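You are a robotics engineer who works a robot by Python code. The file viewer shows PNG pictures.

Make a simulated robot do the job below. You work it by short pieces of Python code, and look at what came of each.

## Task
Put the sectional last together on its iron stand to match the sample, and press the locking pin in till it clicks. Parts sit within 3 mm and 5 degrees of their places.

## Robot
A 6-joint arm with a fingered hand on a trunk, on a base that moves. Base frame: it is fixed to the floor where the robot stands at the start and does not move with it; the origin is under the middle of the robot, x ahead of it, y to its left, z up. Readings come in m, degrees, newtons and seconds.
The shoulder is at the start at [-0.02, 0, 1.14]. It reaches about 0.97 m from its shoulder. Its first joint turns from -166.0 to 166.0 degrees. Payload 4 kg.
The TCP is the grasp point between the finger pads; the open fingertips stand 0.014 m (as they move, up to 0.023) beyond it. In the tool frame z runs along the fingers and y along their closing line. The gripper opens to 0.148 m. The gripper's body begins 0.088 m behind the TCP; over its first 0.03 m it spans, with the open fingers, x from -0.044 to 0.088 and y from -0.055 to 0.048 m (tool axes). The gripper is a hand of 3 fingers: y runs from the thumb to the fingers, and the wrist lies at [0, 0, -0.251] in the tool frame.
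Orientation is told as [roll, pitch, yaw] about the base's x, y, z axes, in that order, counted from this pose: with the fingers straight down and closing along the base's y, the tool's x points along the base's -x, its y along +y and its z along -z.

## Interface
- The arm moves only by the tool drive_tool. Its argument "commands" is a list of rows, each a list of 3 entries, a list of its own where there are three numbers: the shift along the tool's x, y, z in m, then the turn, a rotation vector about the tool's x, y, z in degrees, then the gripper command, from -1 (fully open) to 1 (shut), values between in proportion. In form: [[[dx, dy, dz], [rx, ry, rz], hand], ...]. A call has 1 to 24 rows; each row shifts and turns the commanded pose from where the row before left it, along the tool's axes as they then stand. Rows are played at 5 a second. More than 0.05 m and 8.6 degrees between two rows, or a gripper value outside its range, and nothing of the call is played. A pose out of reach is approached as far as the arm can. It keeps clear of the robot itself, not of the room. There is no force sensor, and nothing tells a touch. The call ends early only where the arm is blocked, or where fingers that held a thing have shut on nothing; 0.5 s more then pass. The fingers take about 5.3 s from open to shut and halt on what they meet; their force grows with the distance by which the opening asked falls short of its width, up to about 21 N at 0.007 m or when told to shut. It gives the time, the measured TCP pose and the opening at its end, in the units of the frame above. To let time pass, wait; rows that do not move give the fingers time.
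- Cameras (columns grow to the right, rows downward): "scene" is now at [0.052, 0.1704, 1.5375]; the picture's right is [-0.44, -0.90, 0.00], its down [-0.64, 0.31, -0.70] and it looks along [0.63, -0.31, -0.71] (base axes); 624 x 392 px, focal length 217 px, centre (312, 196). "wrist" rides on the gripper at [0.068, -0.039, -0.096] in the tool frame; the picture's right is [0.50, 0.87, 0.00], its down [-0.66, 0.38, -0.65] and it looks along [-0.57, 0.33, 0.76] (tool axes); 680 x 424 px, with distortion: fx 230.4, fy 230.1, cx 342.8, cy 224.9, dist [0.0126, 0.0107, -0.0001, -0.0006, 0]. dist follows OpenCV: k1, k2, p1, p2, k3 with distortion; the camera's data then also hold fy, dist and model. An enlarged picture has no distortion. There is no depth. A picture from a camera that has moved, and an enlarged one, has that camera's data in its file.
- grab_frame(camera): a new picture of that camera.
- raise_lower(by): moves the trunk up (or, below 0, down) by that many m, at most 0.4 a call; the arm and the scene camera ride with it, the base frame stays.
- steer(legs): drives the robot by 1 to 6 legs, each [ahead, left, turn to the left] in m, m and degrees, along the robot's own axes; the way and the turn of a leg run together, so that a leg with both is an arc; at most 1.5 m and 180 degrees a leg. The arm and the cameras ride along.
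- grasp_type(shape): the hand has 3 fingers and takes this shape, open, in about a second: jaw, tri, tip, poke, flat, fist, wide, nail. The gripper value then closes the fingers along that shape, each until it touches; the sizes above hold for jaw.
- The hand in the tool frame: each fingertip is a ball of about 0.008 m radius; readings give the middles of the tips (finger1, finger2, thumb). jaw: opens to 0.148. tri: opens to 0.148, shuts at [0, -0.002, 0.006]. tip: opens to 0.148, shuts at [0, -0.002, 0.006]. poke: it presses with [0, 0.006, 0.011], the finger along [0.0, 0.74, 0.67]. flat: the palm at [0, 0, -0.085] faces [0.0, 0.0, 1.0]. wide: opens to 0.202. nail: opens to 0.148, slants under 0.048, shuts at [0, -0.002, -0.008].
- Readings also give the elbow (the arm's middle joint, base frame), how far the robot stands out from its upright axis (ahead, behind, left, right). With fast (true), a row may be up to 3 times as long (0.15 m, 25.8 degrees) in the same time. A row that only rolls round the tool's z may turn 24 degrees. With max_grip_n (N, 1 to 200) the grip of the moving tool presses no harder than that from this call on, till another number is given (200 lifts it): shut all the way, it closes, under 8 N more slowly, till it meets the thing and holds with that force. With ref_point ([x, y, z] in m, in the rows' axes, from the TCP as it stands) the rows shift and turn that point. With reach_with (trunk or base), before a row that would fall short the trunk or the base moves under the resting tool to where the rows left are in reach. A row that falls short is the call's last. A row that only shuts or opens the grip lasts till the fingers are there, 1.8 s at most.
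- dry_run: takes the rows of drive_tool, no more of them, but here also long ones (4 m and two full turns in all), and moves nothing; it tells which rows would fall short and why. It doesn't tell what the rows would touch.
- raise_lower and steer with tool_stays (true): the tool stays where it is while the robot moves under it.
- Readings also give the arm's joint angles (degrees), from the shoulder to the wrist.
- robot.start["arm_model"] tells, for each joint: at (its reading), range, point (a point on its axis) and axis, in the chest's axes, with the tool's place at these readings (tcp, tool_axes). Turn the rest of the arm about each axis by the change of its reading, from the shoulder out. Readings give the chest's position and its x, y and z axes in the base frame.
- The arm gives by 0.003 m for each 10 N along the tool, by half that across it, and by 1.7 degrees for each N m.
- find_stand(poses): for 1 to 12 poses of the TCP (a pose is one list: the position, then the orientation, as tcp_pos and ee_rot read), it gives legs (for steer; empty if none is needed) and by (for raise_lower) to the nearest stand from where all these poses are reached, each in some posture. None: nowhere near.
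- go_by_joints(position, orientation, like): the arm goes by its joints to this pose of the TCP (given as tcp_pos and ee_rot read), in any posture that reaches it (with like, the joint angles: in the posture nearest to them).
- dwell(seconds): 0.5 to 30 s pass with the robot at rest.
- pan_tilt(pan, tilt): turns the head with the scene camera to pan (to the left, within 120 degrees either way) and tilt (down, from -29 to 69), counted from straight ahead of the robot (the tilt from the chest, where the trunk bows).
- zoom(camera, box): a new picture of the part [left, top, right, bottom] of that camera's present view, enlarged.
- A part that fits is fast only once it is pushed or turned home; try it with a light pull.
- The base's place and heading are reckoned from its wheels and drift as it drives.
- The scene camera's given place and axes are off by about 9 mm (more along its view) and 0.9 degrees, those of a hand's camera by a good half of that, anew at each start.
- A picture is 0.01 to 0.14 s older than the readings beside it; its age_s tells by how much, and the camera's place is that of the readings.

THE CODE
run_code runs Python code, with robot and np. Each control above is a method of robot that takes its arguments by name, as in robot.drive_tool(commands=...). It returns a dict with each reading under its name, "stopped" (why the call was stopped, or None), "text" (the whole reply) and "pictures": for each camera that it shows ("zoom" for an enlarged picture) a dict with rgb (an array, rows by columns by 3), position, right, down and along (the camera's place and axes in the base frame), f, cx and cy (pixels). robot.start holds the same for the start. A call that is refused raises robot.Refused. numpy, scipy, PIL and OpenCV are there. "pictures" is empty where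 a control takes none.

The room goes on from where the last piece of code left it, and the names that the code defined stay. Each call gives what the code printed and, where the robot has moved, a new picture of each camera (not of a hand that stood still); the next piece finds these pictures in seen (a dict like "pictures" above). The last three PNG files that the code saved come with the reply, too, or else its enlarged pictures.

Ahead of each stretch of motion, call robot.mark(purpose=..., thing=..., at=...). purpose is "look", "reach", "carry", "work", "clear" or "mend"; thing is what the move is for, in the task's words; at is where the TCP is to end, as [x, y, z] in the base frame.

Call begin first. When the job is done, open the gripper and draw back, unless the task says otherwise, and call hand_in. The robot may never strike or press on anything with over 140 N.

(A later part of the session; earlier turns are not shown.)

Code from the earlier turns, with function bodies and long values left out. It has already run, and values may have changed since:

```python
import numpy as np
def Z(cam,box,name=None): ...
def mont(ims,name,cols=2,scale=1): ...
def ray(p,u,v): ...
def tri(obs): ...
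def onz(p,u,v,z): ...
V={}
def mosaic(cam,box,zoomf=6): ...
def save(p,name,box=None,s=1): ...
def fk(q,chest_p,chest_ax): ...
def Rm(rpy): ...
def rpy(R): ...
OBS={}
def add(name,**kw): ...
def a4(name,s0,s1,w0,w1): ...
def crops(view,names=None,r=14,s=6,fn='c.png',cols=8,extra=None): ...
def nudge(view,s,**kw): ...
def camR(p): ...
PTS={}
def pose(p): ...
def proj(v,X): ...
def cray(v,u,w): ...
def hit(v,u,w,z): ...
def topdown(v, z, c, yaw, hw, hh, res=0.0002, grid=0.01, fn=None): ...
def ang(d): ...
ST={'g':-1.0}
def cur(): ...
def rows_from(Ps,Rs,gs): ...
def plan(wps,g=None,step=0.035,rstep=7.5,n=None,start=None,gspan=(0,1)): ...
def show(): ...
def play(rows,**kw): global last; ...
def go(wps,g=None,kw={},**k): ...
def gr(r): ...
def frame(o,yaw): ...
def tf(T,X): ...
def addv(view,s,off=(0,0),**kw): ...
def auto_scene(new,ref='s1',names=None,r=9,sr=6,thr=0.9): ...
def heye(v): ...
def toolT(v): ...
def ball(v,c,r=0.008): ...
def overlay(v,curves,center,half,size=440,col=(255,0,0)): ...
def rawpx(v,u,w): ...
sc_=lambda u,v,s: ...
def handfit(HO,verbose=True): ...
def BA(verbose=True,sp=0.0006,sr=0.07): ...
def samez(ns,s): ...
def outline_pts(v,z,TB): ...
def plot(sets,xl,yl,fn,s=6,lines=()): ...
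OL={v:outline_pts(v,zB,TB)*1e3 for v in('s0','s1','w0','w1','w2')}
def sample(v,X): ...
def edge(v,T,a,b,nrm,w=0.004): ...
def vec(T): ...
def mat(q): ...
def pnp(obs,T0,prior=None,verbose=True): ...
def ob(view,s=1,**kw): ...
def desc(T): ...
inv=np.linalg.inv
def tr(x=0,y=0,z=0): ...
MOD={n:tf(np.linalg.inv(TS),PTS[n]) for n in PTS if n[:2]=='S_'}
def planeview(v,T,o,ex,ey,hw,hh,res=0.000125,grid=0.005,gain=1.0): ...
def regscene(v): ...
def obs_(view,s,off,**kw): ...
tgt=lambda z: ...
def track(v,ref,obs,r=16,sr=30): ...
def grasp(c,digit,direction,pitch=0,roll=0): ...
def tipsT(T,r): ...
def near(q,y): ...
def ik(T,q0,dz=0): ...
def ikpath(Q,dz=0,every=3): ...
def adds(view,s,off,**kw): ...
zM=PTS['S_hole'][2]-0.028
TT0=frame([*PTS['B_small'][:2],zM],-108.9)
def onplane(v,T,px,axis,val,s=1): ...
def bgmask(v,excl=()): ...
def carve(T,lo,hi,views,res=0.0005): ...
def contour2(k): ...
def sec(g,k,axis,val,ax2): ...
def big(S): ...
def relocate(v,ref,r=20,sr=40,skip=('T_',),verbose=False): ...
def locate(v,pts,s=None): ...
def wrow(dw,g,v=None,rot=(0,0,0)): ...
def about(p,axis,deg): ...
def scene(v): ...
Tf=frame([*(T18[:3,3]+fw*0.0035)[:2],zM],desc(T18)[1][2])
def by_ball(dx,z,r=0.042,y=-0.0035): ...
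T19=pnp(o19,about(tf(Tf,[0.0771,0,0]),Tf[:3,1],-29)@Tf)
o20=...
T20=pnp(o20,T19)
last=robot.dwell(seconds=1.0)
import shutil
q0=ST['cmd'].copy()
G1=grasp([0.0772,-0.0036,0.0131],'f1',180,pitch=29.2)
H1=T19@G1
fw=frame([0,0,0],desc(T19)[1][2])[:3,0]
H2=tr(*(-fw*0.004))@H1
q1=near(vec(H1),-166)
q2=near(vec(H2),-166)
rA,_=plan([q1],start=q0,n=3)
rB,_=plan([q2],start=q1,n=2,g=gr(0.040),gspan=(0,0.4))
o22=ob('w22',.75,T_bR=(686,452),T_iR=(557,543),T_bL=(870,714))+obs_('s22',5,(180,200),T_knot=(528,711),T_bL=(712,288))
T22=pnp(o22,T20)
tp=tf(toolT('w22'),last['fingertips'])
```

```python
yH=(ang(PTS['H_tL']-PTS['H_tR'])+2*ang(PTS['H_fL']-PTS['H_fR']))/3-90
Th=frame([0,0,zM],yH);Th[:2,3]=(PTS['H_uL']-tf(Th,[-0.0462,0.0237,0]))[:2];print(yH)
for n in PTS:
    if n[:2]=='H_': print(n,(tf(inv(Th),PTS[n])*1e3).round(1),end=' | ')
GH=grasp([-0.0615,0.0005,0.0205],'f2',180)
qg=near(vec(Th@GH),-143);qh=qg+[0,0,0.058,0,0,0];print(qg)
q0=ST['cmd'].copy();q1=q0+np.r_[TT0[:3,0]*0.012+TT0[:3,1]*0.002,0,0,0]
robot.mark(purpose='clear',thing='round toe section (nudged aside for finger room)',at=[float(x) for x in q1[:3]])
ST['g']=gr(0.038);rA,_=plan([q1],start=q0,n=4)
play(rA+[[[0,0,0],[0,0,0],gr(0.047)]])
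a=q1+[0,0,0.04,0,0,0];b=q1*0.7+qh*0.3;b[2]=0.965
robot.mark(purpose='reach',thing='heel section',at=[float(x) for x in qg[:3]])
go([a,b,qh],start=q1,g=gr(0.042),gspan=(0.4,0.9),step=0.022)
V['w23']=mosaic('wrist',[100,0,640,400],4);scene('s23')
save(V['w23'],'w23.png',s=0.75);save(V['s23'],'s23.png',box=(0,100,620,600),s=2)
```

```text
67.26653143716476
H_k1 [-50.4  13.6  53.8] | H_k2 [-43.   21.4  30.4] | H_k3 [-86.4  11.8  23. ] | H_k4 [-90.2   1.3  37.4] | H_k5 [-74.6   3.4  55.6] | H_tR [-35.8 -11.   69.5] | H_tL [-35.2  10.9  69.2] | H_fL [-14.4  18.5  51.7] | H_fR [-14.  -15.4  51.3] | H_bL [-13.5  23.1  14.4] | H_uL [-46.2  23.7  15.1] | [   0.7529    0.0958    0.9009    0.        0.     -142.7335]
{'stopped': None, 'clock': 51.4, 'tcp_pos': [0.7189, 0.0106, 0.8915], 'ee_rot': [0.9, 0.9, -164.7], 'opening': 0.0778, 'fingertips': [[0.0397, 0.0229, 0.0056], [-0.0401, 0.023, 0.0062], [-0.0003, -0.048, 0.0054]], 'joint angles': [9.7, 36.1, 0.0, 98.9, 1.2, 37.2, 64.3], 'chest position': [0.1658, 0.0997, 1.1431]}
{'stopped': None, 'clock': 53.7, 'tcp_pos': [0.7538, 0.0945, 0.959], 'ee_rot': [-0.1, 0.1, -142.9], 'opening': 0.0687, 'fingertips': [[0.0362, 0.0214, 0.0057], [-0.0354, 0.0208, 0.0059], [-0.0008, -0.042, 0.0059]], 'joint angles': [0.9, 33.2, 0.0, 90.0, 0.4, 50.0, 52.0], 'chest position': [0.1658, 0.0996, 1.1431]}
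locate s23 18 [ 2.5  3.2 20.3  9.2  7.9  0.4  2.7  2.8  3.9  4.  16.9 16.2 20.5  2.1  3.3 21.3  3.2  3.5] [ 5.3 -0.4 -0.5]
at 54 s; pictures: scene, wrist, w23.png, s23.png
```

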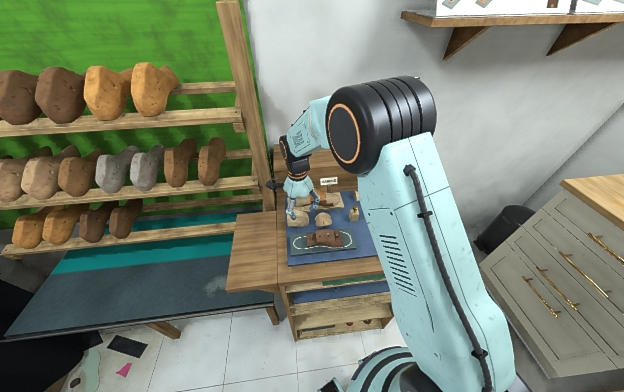

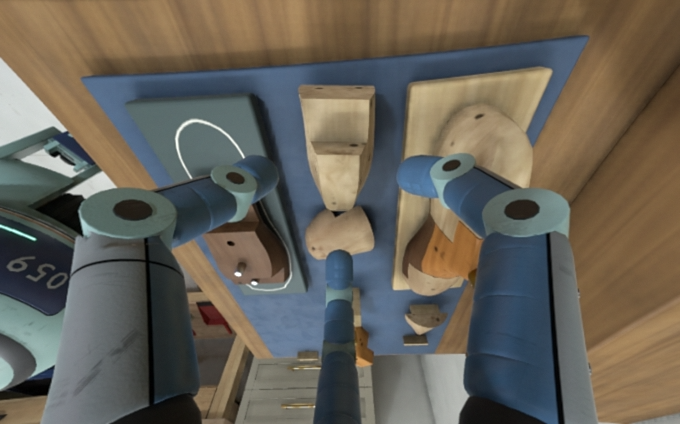

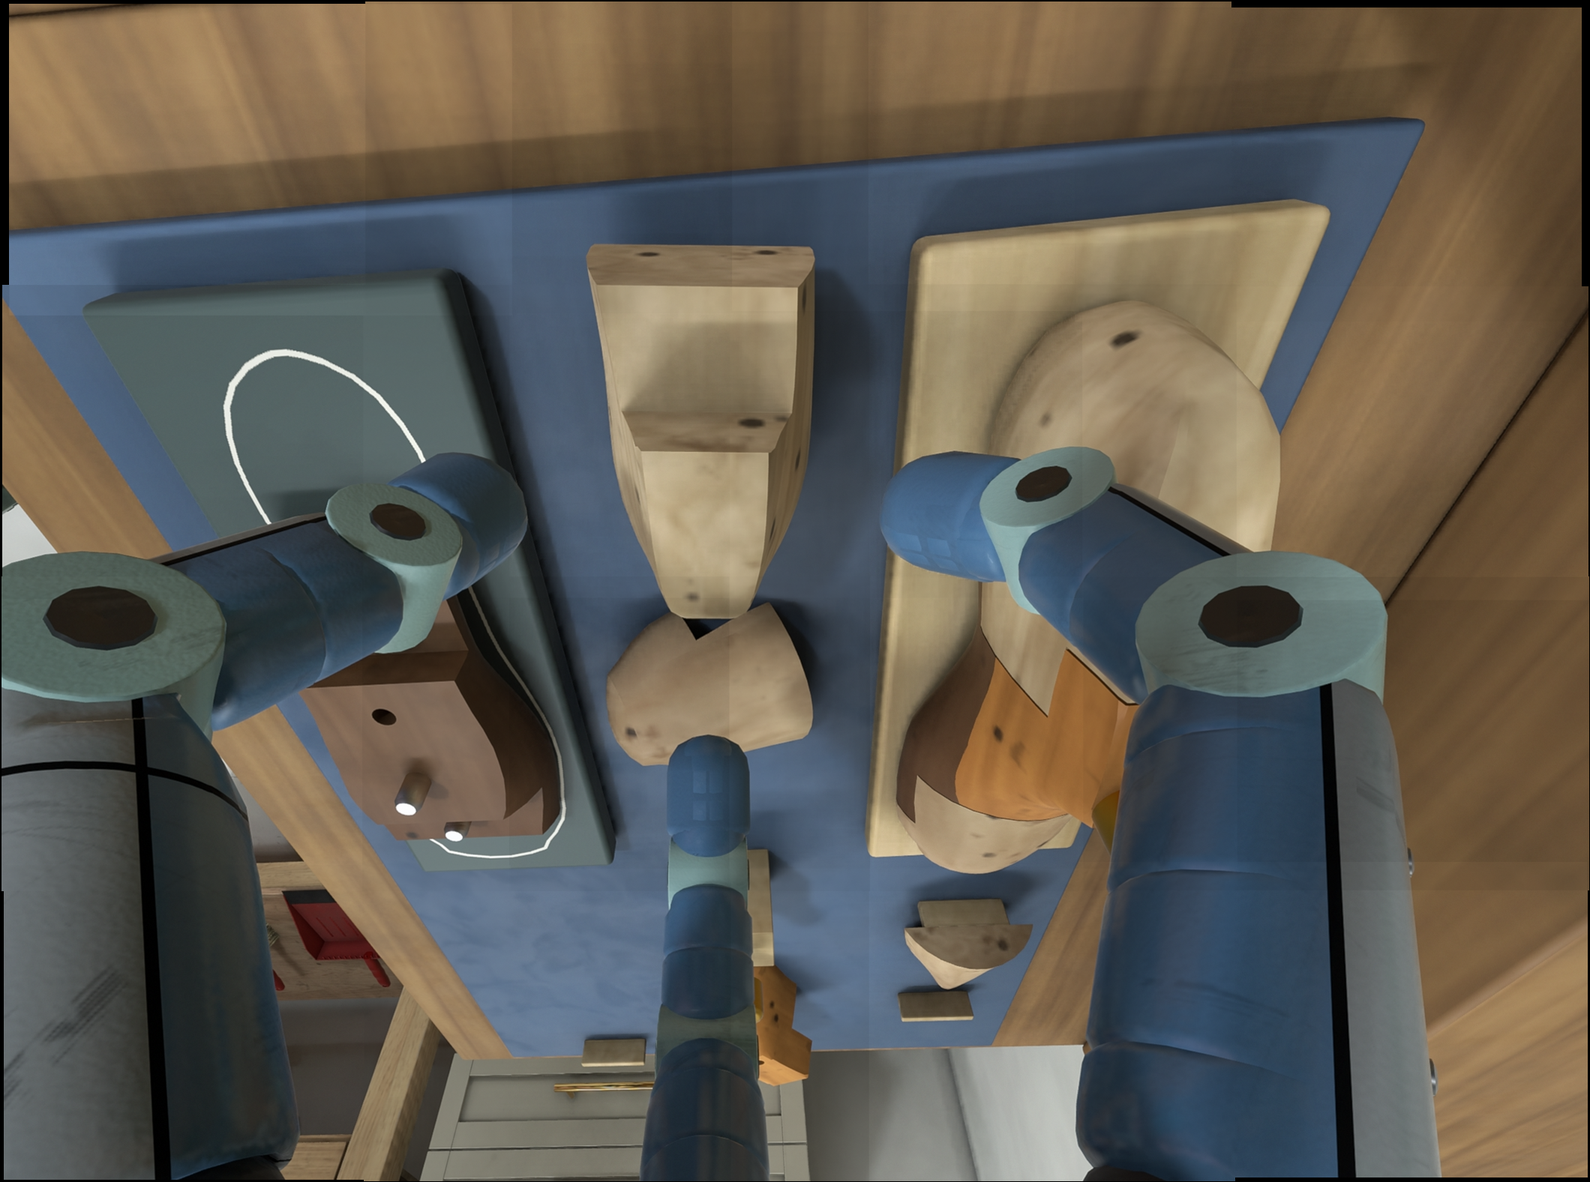

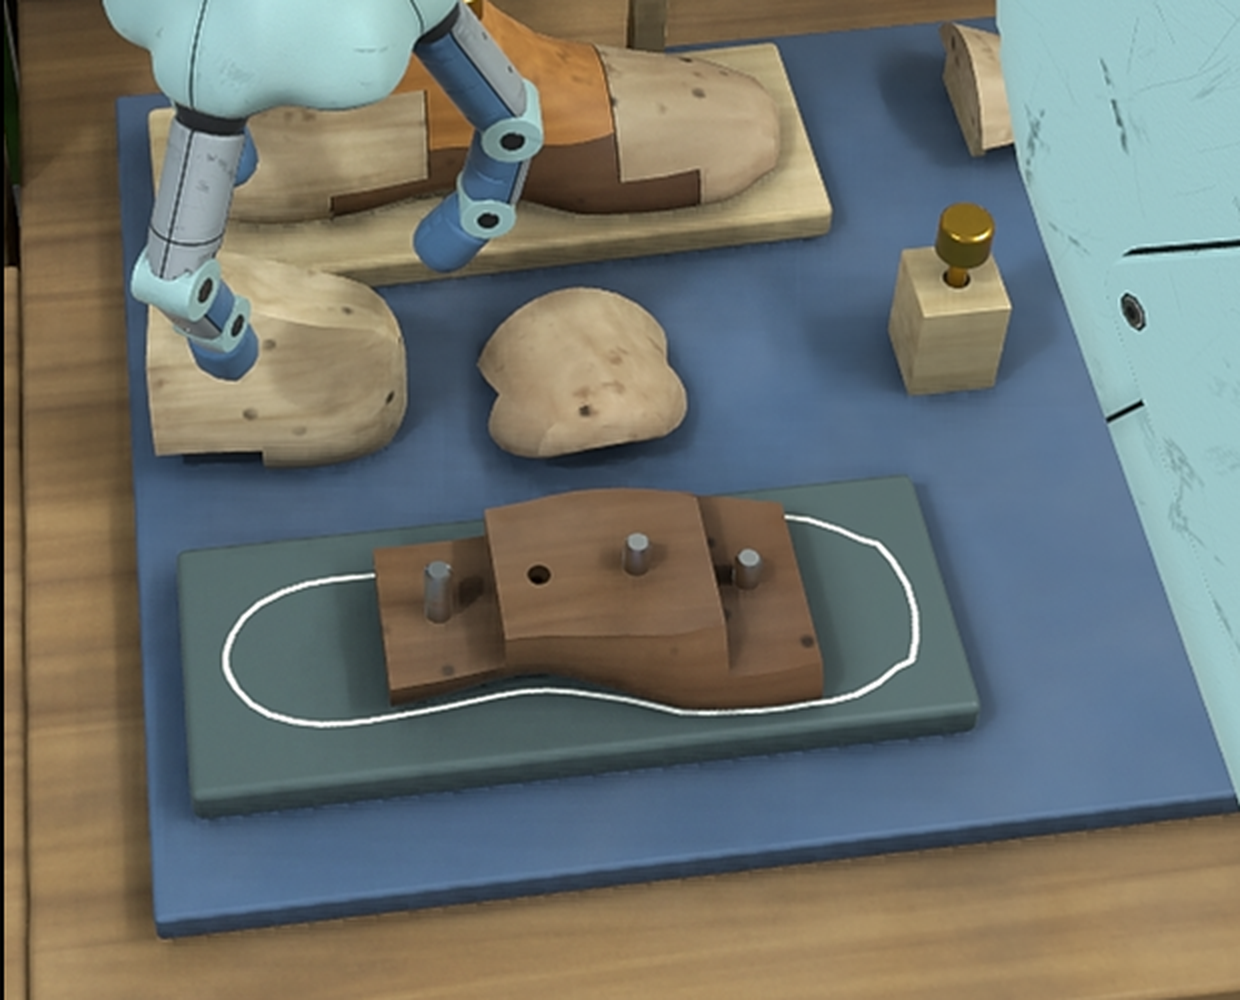

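```python
SKIP=('T_','S_','B_','M_','sign')
relocate('s23','s1',r=9,sr=14,skip=SKIP)
addv('w23',0.75,H_k5=(692,597),H_tL=(638,450),H_tR=(771,452),H_fL=(596,284),H_fR=(798,288),H_bL=(592,243.5),H_bR=(813,248),H_iL=(622,411),H_iR=(792,413),H_k1=(636,495),
 A_hole=(384,717),A_pI=(405.5,808),A_pT=(454,835),A_knot=(412,834),O_cL=(546,848),O_cR=(447,849),A_mL=(454,681),I_hole=(761,1063))
adds('s11',2,(0,100),A_mL=(485,510))
BA()
zB=PTS['O_cR'][2];TB=frame([*PTS['B_small'][:2],zB],-108.9);zM=PTS['S_hole'][2]-0.028;TT0=frame([*PTS['B_small'][:2],zM],-108.9)
yH=(ang(PTS['H_tL']-PTS['H_tR'])+2*ang(PTS['H_fL']-PTS['H_fR']))/3-90
Th=frame([0,0,zM],yH);Th[:2,3]=(PTS['H_uL']-tf(Th,[-0.0462,0.0237,0]))[:2];print(yH,zM)
for n in PTS:
    if n[:2]=='H_': print(n,(tf(inv(Th),PTS[n])*1e3).round(1),end=' | ')
print()
for n,px in dict(M_c1=(699,170),M_c4=(331,196)).items():
    X=hit('s23',*(np.array(sc_(*px,2))+[0,100]),PTS[n][2]);print('sample moved',(TT0[:3,:3].T@(X-PTS[n])*1e3).round(1))
o23=ob('w23',.75,T_bR=(770,603),T_iR=(696,640),T_knot=(631,732))+obs_('s23',2,(0,100),T_knot=(586,411),T_bR=(477,366),T_iR=(498,396))
T23=pnp(o23,T19);print(desc(inv(TT0)@T23),tf(inv(TT0)@T23,[0.0771,-0.003,0])*1e3);print(vec(toolT('w23')))
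```

```text
locate s23 12 [ 0.4  0.3  0.3  0.1  0.4  0.4  0.4  1.1  0.3 24.5  0.4  0.7] [ 0.4 -0.1 -0.6]
rms px 0.82 cost 573 n 564
wrist [3.09 1.51 1.54] [ 0.09 -0.3   0.19] sd [0.41 0.64 0.9 ] [0.04 0.07 0.09]
  bad I_hole w23 [-3.4 -0.9]
  bad I_iL s0 [-1.3  1.3]
  bad H_k2 s0 [2.2 1.2]
  bad O_cR w23 [2.9 2.4]
  bad O_cL w11 [2.1 0.9]
  bad M_c5 s0 [-0.2 -2.1]
  bad M_k2 w5 [ 0.1 -2. ]
  bad H_fL s0 [-2.2  0.9]
66.02185586481406 0.8739856658326838
H_k1 [-50.4  13.6  54.2] | H_k2 [-43.   21.5  30.7] | H_k3 [-86.1  10.9  23.2] | H_k4 [-89.7   0.3  37.5] | H_k5 [-74.2   2.8  55.8] | H_tR [-34.5 -11.4  69.5] | H_tL [-34.7  11.   69.4] | H_fL [-13.3  18.4  51.6] | H_fR [-13.5 -15.6  51.1] | H_bL [-13.7  24.2  14.8] | H_uL [-46.2  23.7  15.3] | 
sample moved [-0.1 12.6  0. ]
sample moved [-0.8  9.6  0. ]
pnp res [1.2 0.9 0.4 0.2 3.9 2.5]
(array([ 12.62, 157.49, -27.68]), array([  9.88, -23.84, -84.13])) [16.9102 86.8273  3.0081]
[   0.7534    0.0947    0.9592   -0.1728    0.0554 -142.9138]
at 54 s; pictures: none, as the robot has not moved
```

```python
add('O_cR',w23=None);add('I_hole',w23=None)
GH=grasp([-0.0610,0.0,0.0205],'f2',180)
q0=near(vec(toolT('w23')),-143);qg=near(vec(Th@GH),-143);print(qg)
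go([qg*0.5+q0*0.5,qg],start=q0,n=6)
V['w24']=mosaic('wrist',[100,0,640,400],4)
save(V['w24'],'w24.png',s=0.75)
```

```text
[   0.7534    0.0954    0.9005    0.        0.     -143.9781]
{'stopped': None, 'clock': 55.3, 'tcp_pos': [0.7542, 0.0945, 0.8995], 'ee_rot': [0.2, 0.1, -143.9], 'opening': 0.0687, 'fingertips': [[0.0362, 0.0214, 0.0057], [-0.0354, 0.0208, 0.0059], [-0.0008, -0.042, 0.0059]], 'joint angles': [0.7, 38.7, 0.0, 91.1, -0.1, 43.3, 53.6], 'chest position': [0.1661, 0.0996, 1.1431]}
at 55 s; pictures: scene, wrist, w24.png
```

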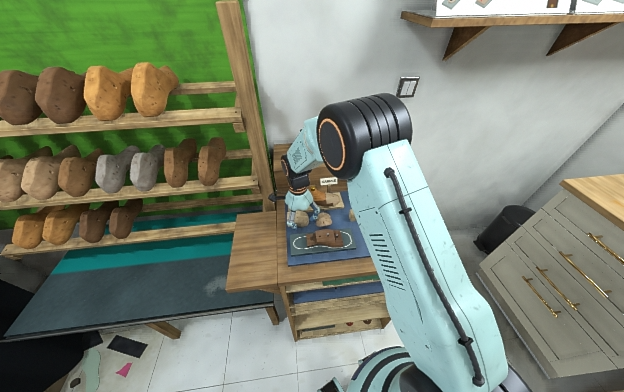

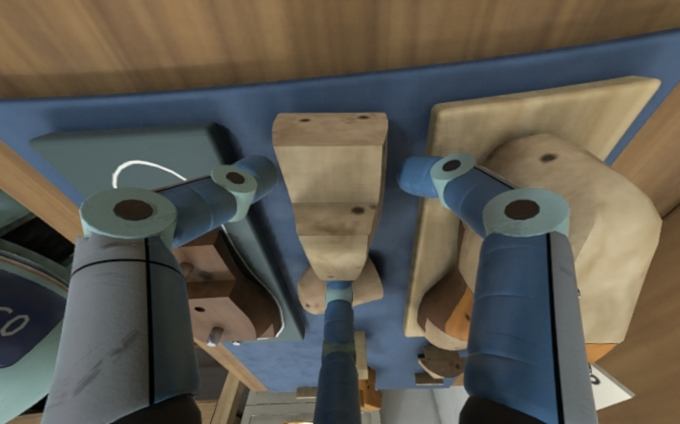

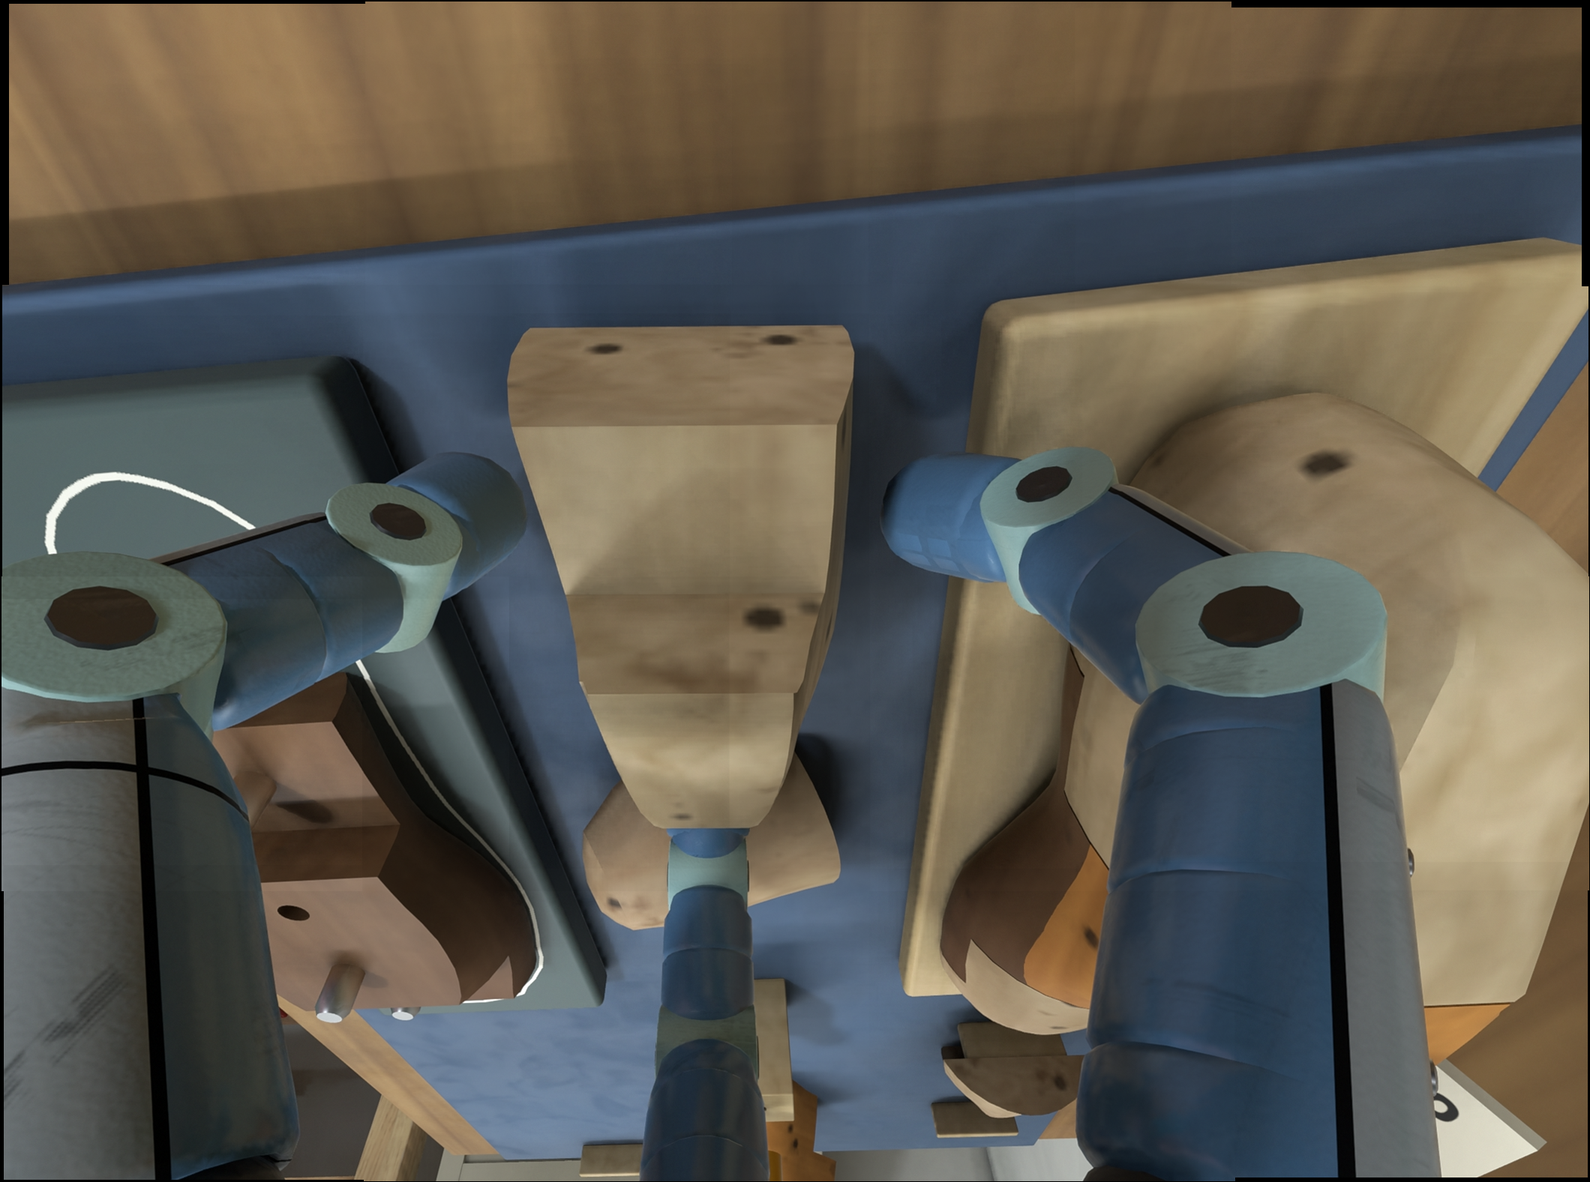

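```python
addv('w24',0.75,H_k5=(682,817),H_tL=(585,693),H_tR=(797,692),H_fL=(512,426),H_fR=(838,424),H_bL=(528,328),H_bR=(845,325),H_iL=(566,595),H_iR=(826,595),H_k6=(605,348.5),H_k7=(779,340),H_k8=(764,618),
 A_hole=(293,913),A_pI=(328,1017),A_pT=(402,1015),A_mL=(379,878),A_hL=(333,721))
addv('w23',0.75,H_k6=(647,254),H_k7=(766,252.5),H_k8=(752,423))
play([[[0,0,0],[0,0,0],1]],max_grip_n=8)
V['w25']=mosaic('wrist',[100,0,640,400],4);scene('s25')
BA()
zB=PTS['O_cR'][2];TB=frame([*PTS['B_small'][:2],zB],-108.9);zM=PTS['S_hole'][2]-0.028;TT0=frame([*PTS['B_small'][:2],zM],-108.9)
yH=np.average([ang(PTS['H_'+k+'L']-PTS['H_'+k+'R']) for k in 'tfbi'],weights=[1,2,3,1])-90
Th=frame([0,0,zM],yH);Th[:2,3]=((PTS['H_bL']+PTS['H_bR'])/2-tf(Th,[-0.0132,0.0019,0]))[:2];print(yH,zM)
MOD.update({n:tf(inv(Th),PTS[n]) for n in PTS if n[:2]=='H_'})
for n in PTS:
    if n[:2]=='H_': print(n,(MOD[n]*1e3).round(1),end=' | ')
print()
relocate('w25','w24',skip=SKIP+('H_',))
oh=[('w24',n,OBS[n]['w24']) for n in OBS if n[:2]=='H_' and 'w24' in OBS[n]]
o25=track('w25','w24',oh,r=18,sr=70)
T25=pnp(o25,Th);print(desc(inv(Th)@T25));print('tips in heel',tf(inv(T25)@toolT('w25'),last['fingertips'])*1e3)
print('open tips',tf(inv(Th)@toolT('w24'),V['w24']['read']['fingertips'])*1e3)
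save(V['s25'],'s25.png',box=(0,150,400,420),s=3)
```

```text
{'stopped': None, 'clock': 56.7, 'tcp_pos': [0.7541, 0.0943, 0.9], 'ee_rot': [0.3, 0.2, -144.0], 'opening': 0.0527, 'fingertips': [[0.0269, 0.0163, 0.0047], [-0.0283, 0.0158, 0.005], [-0.0006, -0.0341, 0.0053]], 'joint angles': [0.7, 38.7, 0.0, 91.2, -0.2, 43.3, 53.6], 'chest position': [0.166, 0.0996, 1.1431]}
locate s25 9 [ 1.   1.   0.4  1.1  0.9 10.8 11.9  3.6 23.1] [ 0.2 -0.  -0.8]
rms px 1.07 cost 594 n 588
wrist [3.05 1.2  2.01] [ 0.08 -0.31  0.22] sd [0.41 0.62 0.86] [0.03 0.07 0.09]
  bad I_iL s0 [-1.3  1.3]
  bad H_k2 s0 [2.2 1.2]
  bad O_cL w11 [2.2 1. ]
  bad M_c5 s0 [-0.2 -2.1]
  bad M_k2 w5 [ 0.1 -2. ]
  bad H_fL s0 [-2.4  0.9]
  bad A_hL w24 [11.9 -8.1]
65.6225113282882 0.8735318961197885
H_k1 [-49.7  14.4  54.2] | H_k2 [-42.5  22.3  30.7] | H_k3 [-85.5  11.5  23.2] | H_k4 [-89.    0.9  37.6] | H_k5 [-73.5   3.4  55.8] | H_tR [-33.7 -10.6  69.5] | H_tL [-34.   11.8  69.4] | H_fL [-12.6  19.3  51.5] | H_fR [-12.6 -14.8  50.9] | H_bL [-12.9  25.2  14.7] | H_uL [-45.6  24.5  15.3] | H_bR [-13.5 -21.4  11. ] | H_iL [-34.   16.6  51.6] | H_iR [-33.4 -15.5  52.4] | H_k6 [-13.  13.  24.] | H_k7 [-12.7 -10.8  21. ] | H_k8 [-33.9  -7.8  56.4] | 
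locate w25 4 [0.6 0.4 0.7 0.6] [-0.3  0.8  0.1]
H_tR [  1.  -68.7]; H_tL [ -7.6 -51.4]; H_fL [-22.2 -43.3]; H_bL [-15.6  -5.9]; H_bR [-16.8 -40.4]; H_iL [ -5.8 -33.4]; H_iR [ -0.9 -54.6]; H_k6 [-18.2 -23. ]; H_k8 [ -2.6 -54.7]; 
pnp res [0.2 0.9 1.7 2.2 1.6 1.1 1.9 0.6 0.9]
(array([ 1.85,  2.34, -1.87]), array([0.37, 2.94, 4.17]))
tips in heel [[-49.5212 -26.6805  23.1254]
 [-95.0583   4.3814  20.1392]
 [-44.3449  30.4934  22.0638]]
open tips [[ -39.4071  -36.3052   21.4597]
 [-101.3786   -0.4381   21.2567]
 [ -40.287    37.0951   20.99  ]]
at 57 s; pictures: scene, wrist, s25.png
```

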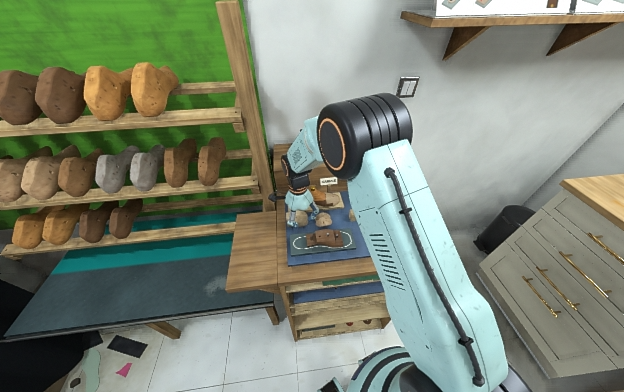

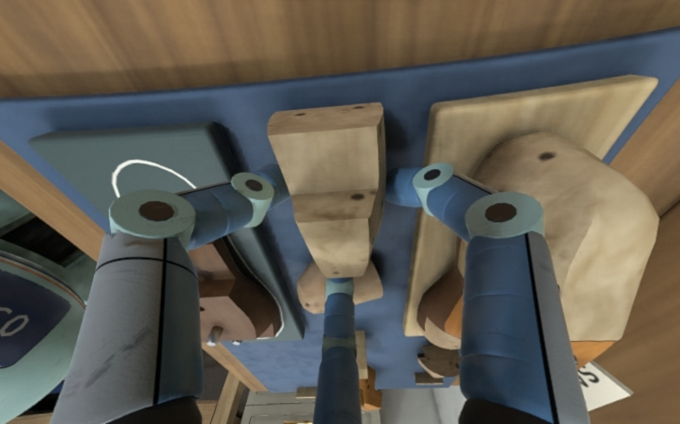

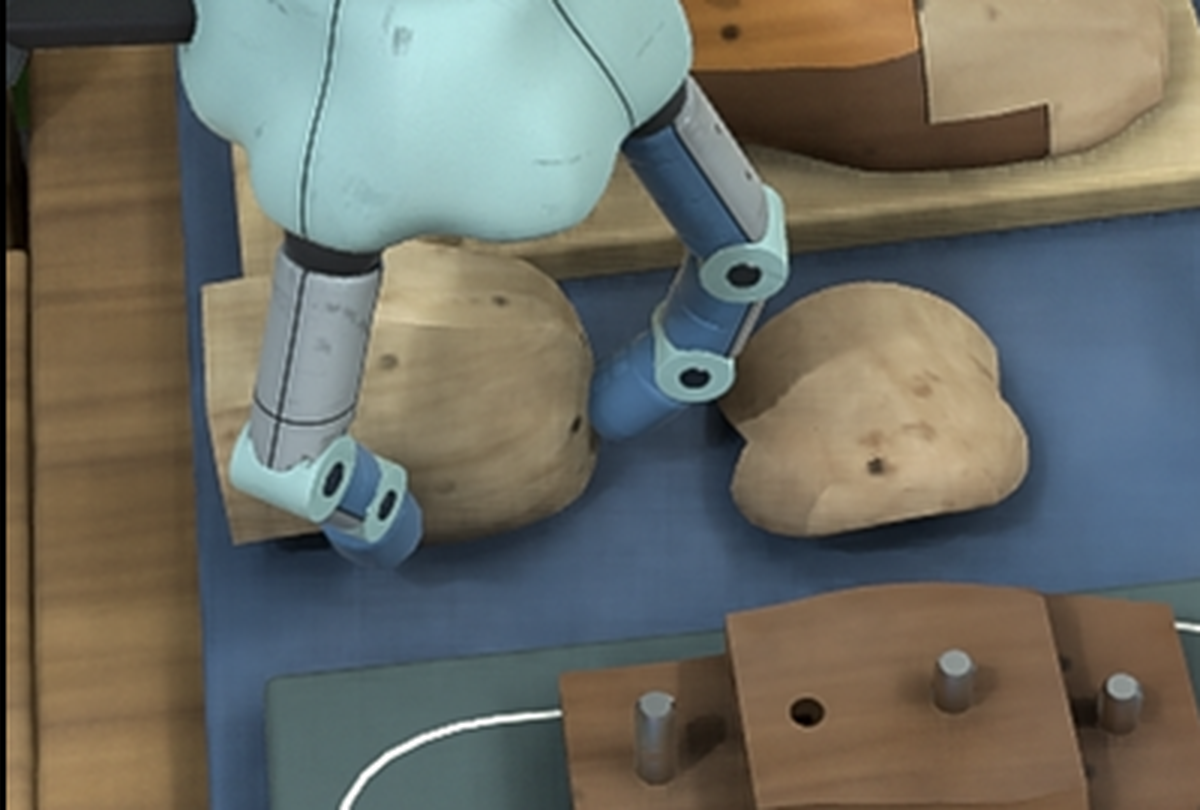

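```python
SKIP=SKIP+('H_',);add('A_hL',w24=None)
robot.mark(purpose='carry',thing='heel section onto the sole',at=[0.662,0.131,0.916])
play([wrow([0,0,d],1) for d in(0.002,0.004,0.005)]);ST['cmd'][2]+=0.011
V['w26']=mosaic('wrist',[100,0,640,400],4)
o26=track('w26','w25',o25,r=18,sr=70)
T26=pnp(o26,T25);print(desc(inv(Th)@T26));print('tips in heel',tf(inv(T26)@toolT('w26'),last['fingertips'])*1e3)
```

```text
{'stopped': None, 'clock': 57.8, 'tcp_pos': [0.7543, 0.0946, 0.9105], 'ee_rot': [0.2, 0.1, -143.9], 'opening': 0.0458, 'fingertips': [[0.026, 0.0138, 0.0058], [-0.0233, 0.0124, 0.0038], [0.0, -0.029, 0.0046]], 'joint angles': [0.7, 37.6, 0.0, 91.0, -0.1, 44.5, 53.6], 'chest position': [0.1661, 0.0997, 1.1431]}

Traceback (most recent call last):
  File "code63", line 6, in <module>
    T26=pnp(o26,T25);print(desc(inv(Th)@T26));print('tips in heel',tf(inv(T26)@toolT('w26'),last['fingertips'])*1e3)
  File "code20", line 18, in pnp
    s=least_squares(res,np.zeros(6),x_scale=1e-3,loss='soft_l1',f_scale=2)
  File "code20", line 17, in res
    return np.concatenate(out)
           ~~~~~~~~~~~~~~^^^^^
ValueError: need at least one array to concatenate
at 58 s; pictures: scene, wrist, 575_zoom.png, 576_zoom.png, 577_zoom.png
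```

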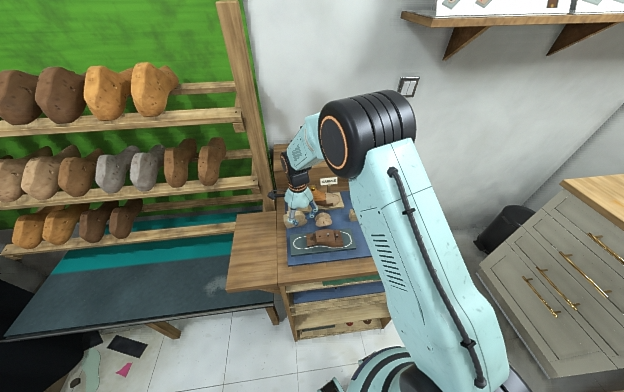

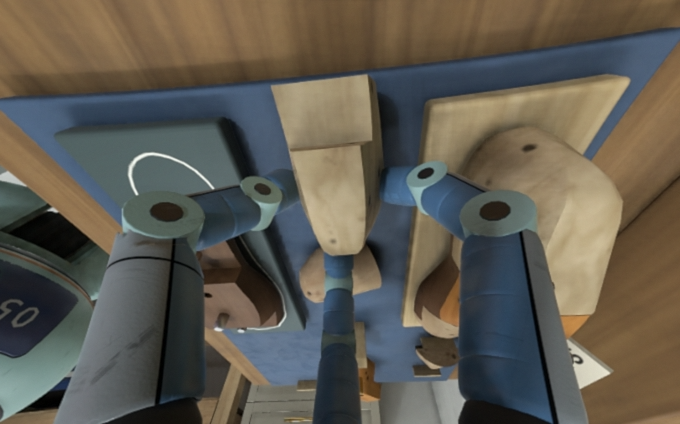

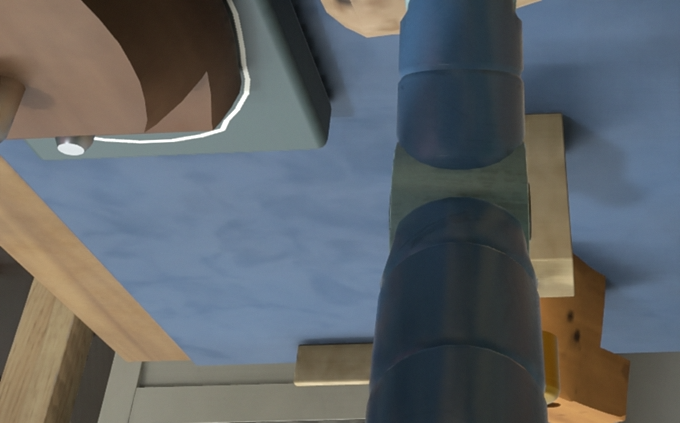

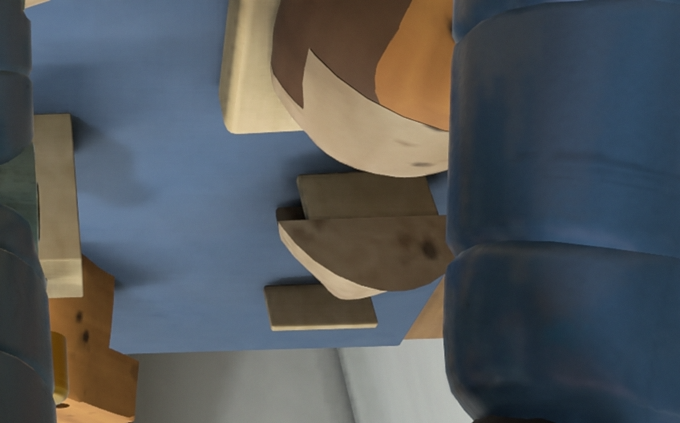

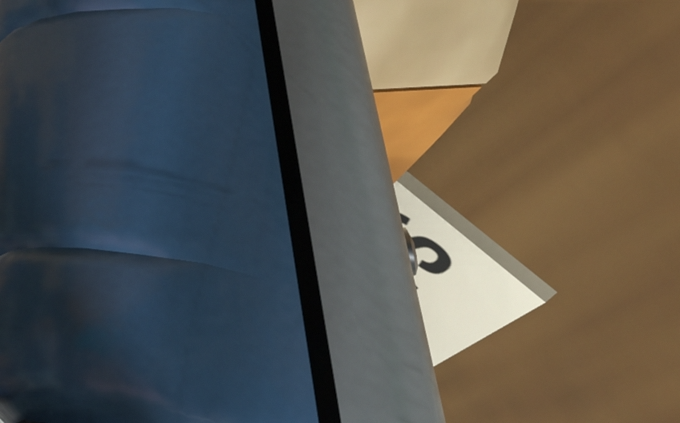

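```python
scene('s26')
save(V['w26'],'w26.png',box=(300,200,1500,1400));save(V['s26'],'s26.png',box=(0,150,400,420),s=3)
```

```text
locate s26 6 [ 1.1  0.5  1.   0.9  0.8 20. ] [-0.2  0.2  0.1]
at 58 s; pictures: w26.png, s26.png
```

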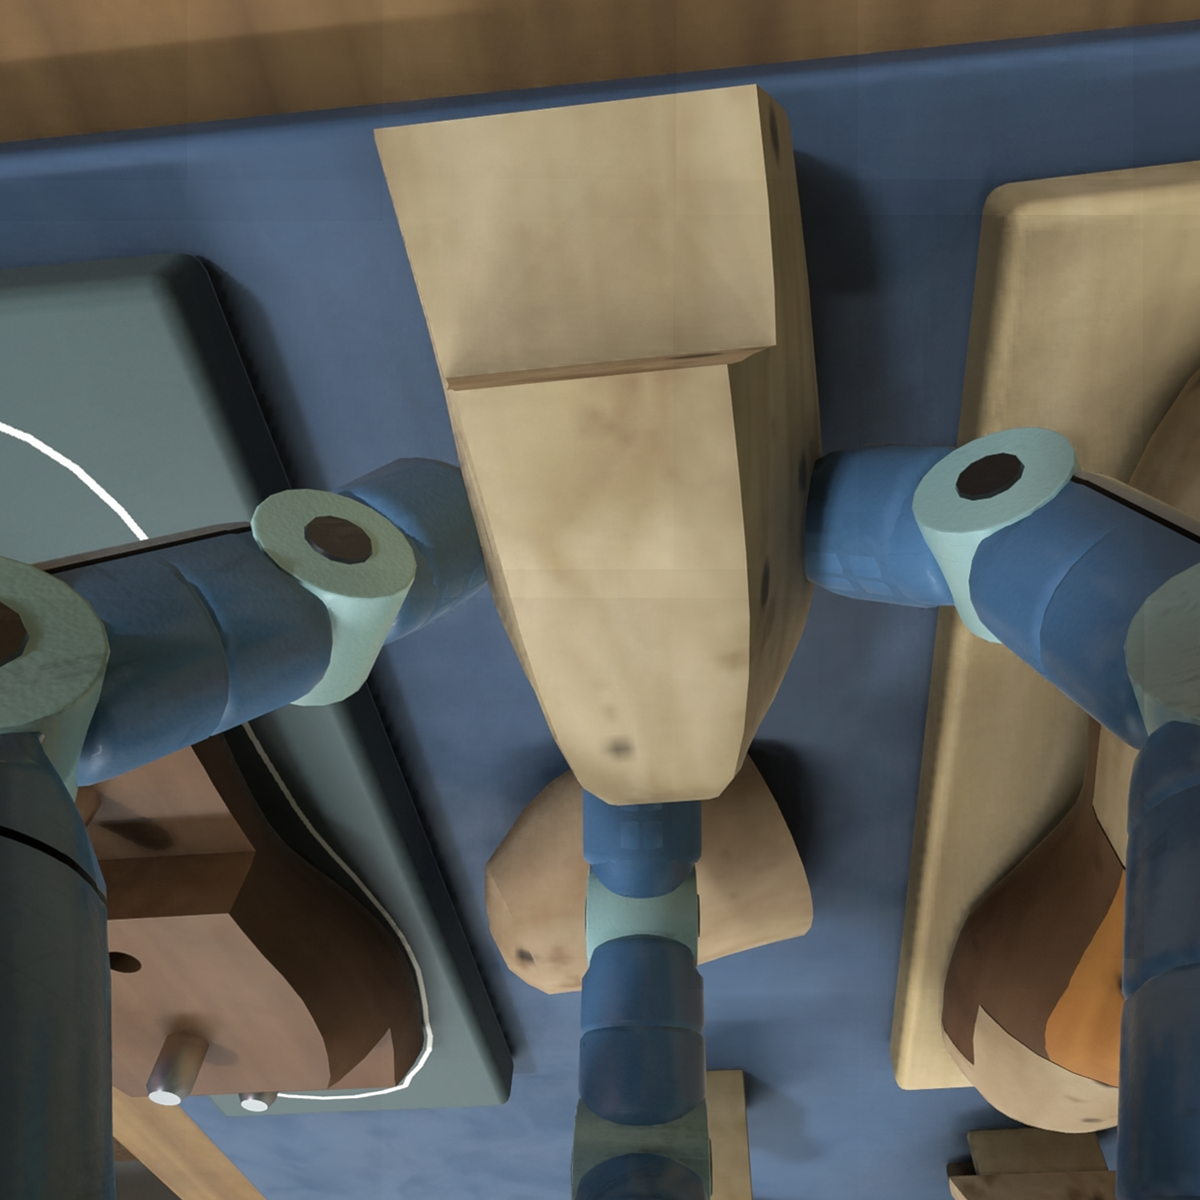

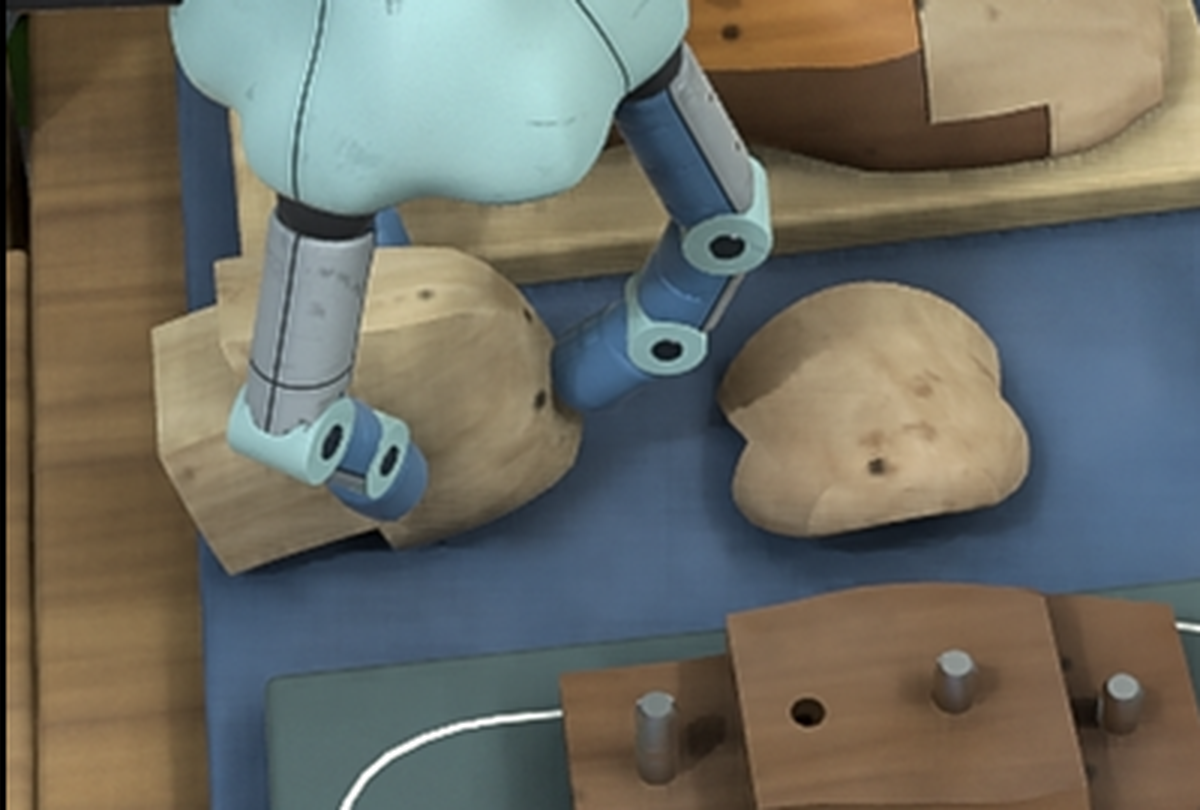

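```python
locate('w26',{n:np.array(u)+[300,200] for n,u in dict(A_hole=(123,962),A_pI=(165,1098),A_pT=(255,1105),A_mL=(229,914),O_cL=(407,1086)).items()})
o26=obs_('w26',1,(300,200),H_fL=(374,129),H_fR=(757,84),H_iL=(446,378),H_iR=(776,345),H_tR=(729,364),H_k5=(621,747))+obs_('s26',3,(0,150),H_k5=(426,294),H_k3=(540,400),H_k4=(528,314),H_fR=(151,330),H_bL=(230,575),H_uL=(380,529))
T26=pnp(o26,T25);print(desc(inv(Th)@T26));print('tips in heel',tf(inv(T26)@toolT('w26'),last['fingertips'])*1e3)
print({n:(tf(inv(Th)@T26,p)*1e3).round(1).tolist() for n,p in dict(step=[-0.0456,0,0.001],front=[-0.013,0,0.015],rear=[-0.089,0,0.02]).items()})
print(vec(toolT('w26')))
tp=tf(toolT('w26'),last['fingertips'])
V['w26b']=mosaic('wrist',[230,130,450,290],6);V['w26b']['R'],V['w26b']['P']=pose('w26')
mont([np.clip(overlay(v,[ball(v,t)],t,0.018)*1.6,0,255).astype(np.uint8) for v in('w26b','s26') for t in tp],'m1.png',cols=3)
```

```text
locate w26 5 [1.8 0.6 0.3 1.5 0.9] [-0.6  0.3 -0.4]
pnp res [2.1 0.8 0.6 3.9 0.5 1.  3.5 1.9 2.1 4.5 1.9 2.3]
(array([ -0.83,   2.97, -13.64]), array([-0.6 , 16.91,  5.47]))
tips in heel [[-57.1342 -23.6571  30.3219]
 [-95.4665   5.9969  20.9555]
 [-54.178   26.285   32.8359]]
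{'step': [-44.0, -1.1, 0.6], 'front': [-8.9, 2.4, 4.5], 'rear': [-79.8, -4.4, 31.4]}
[   0.7543    0.0955    0.9115    0.1287    0.1249 -144.0837]
at 58 s; pictures: m1.png
```

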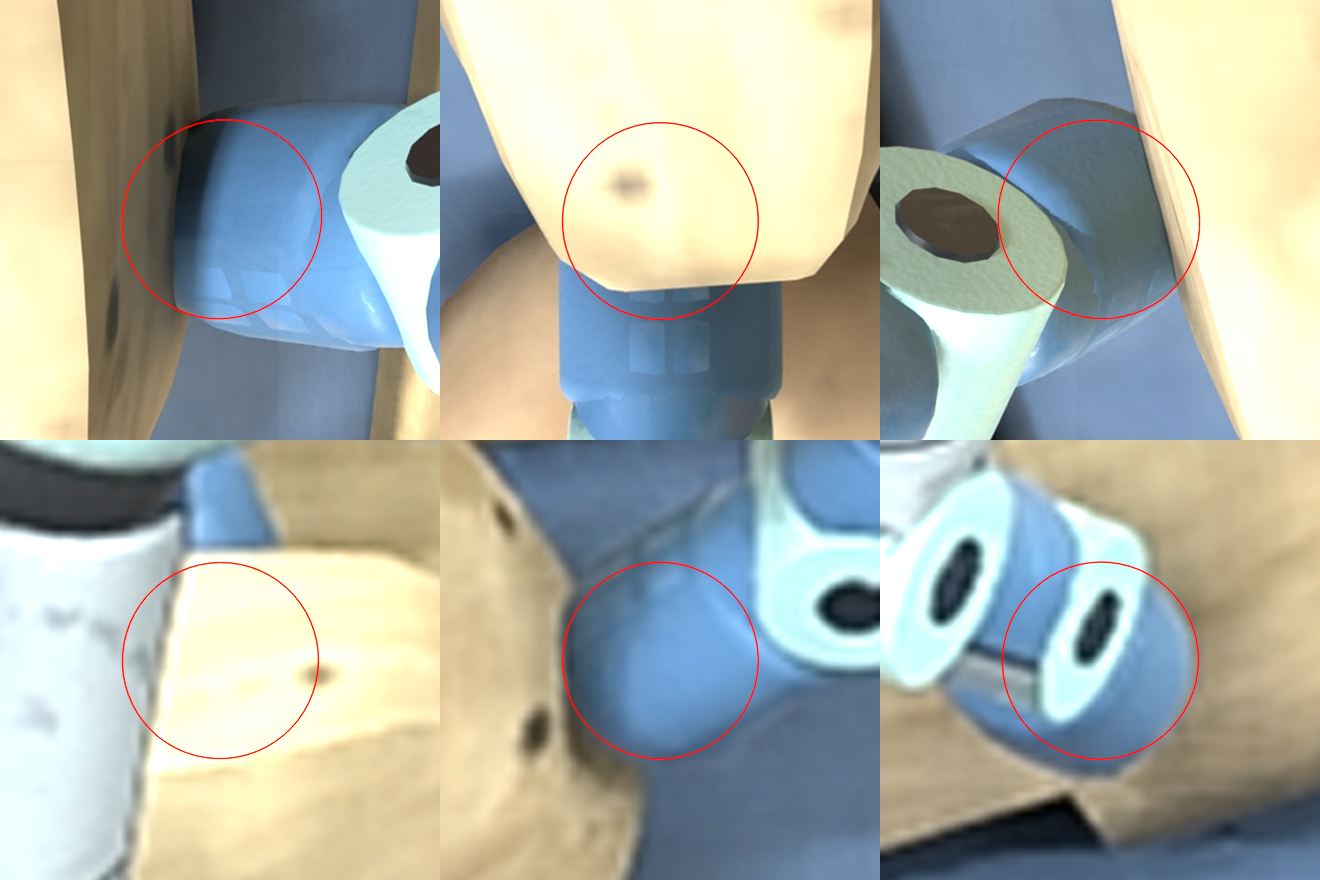

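```python
print(onplane('w24',Th,[(528,328),(520,341),(512,356),(507,385),(509,405),(512,426),(838,424),(847,395),(853,372),(854,352),(850,335),(845,325)],0,-0.0128,.75)*1e3)
vw={'s0':(),'s1':(),'w0':(),'w1':(),'w10':[(580,600,680,1100,.75)],'w8':[(580,600,680,1100,.75)],'w11':(),'w12':(),'w18':(),'w19':(),'w22':(),'w23':(),'w24':[(0,440,528,700,.75),(640,825,770,1180,.75)]}
gH,kH=carve(Th,(-0.095,-0.03,0),(-0.012,0.03,0.072),vw)
A=plot([big(sec(gH,kH,0,x,[1,2])) for x in(-0.02,-0.035,-0.048,-0.056,-0.066,-0.076,-0.083)],(-35,35),(-2,72),None,s=8)
C=plot([big(sec(gH,kH,2,z,[0,1])) for z in(0.008,0.013,0.018,0.023,0.031)]+[OL['s1'][:,:2]+[15.3,0]],(-95,-10),(-37,37),None,s=8)
mont([A,C],'m1.png')
```

```text
[[-12.8     25.1106  15.144 ]
 [-12.8     24.9325  21.3316]
 [-12.8     24.5862  27.7868]
 [-12.8     22.7665  38.5559]
 [-12.8     21.083   44.9163]
 [-12.8     19.4204  50.8393]
 [-12.8    -15.0048  50.2703]
 [-12.8    -17.1682  41.7813]
 [-12.8    -19.0326  33.9117]
 [-12.8    -20.3364  26.0478]
 [-12.8    -20.9123  18.4522]
 [-12.8    -20.8987  13.5232]]
at 58 s; pictures: m1.png
```

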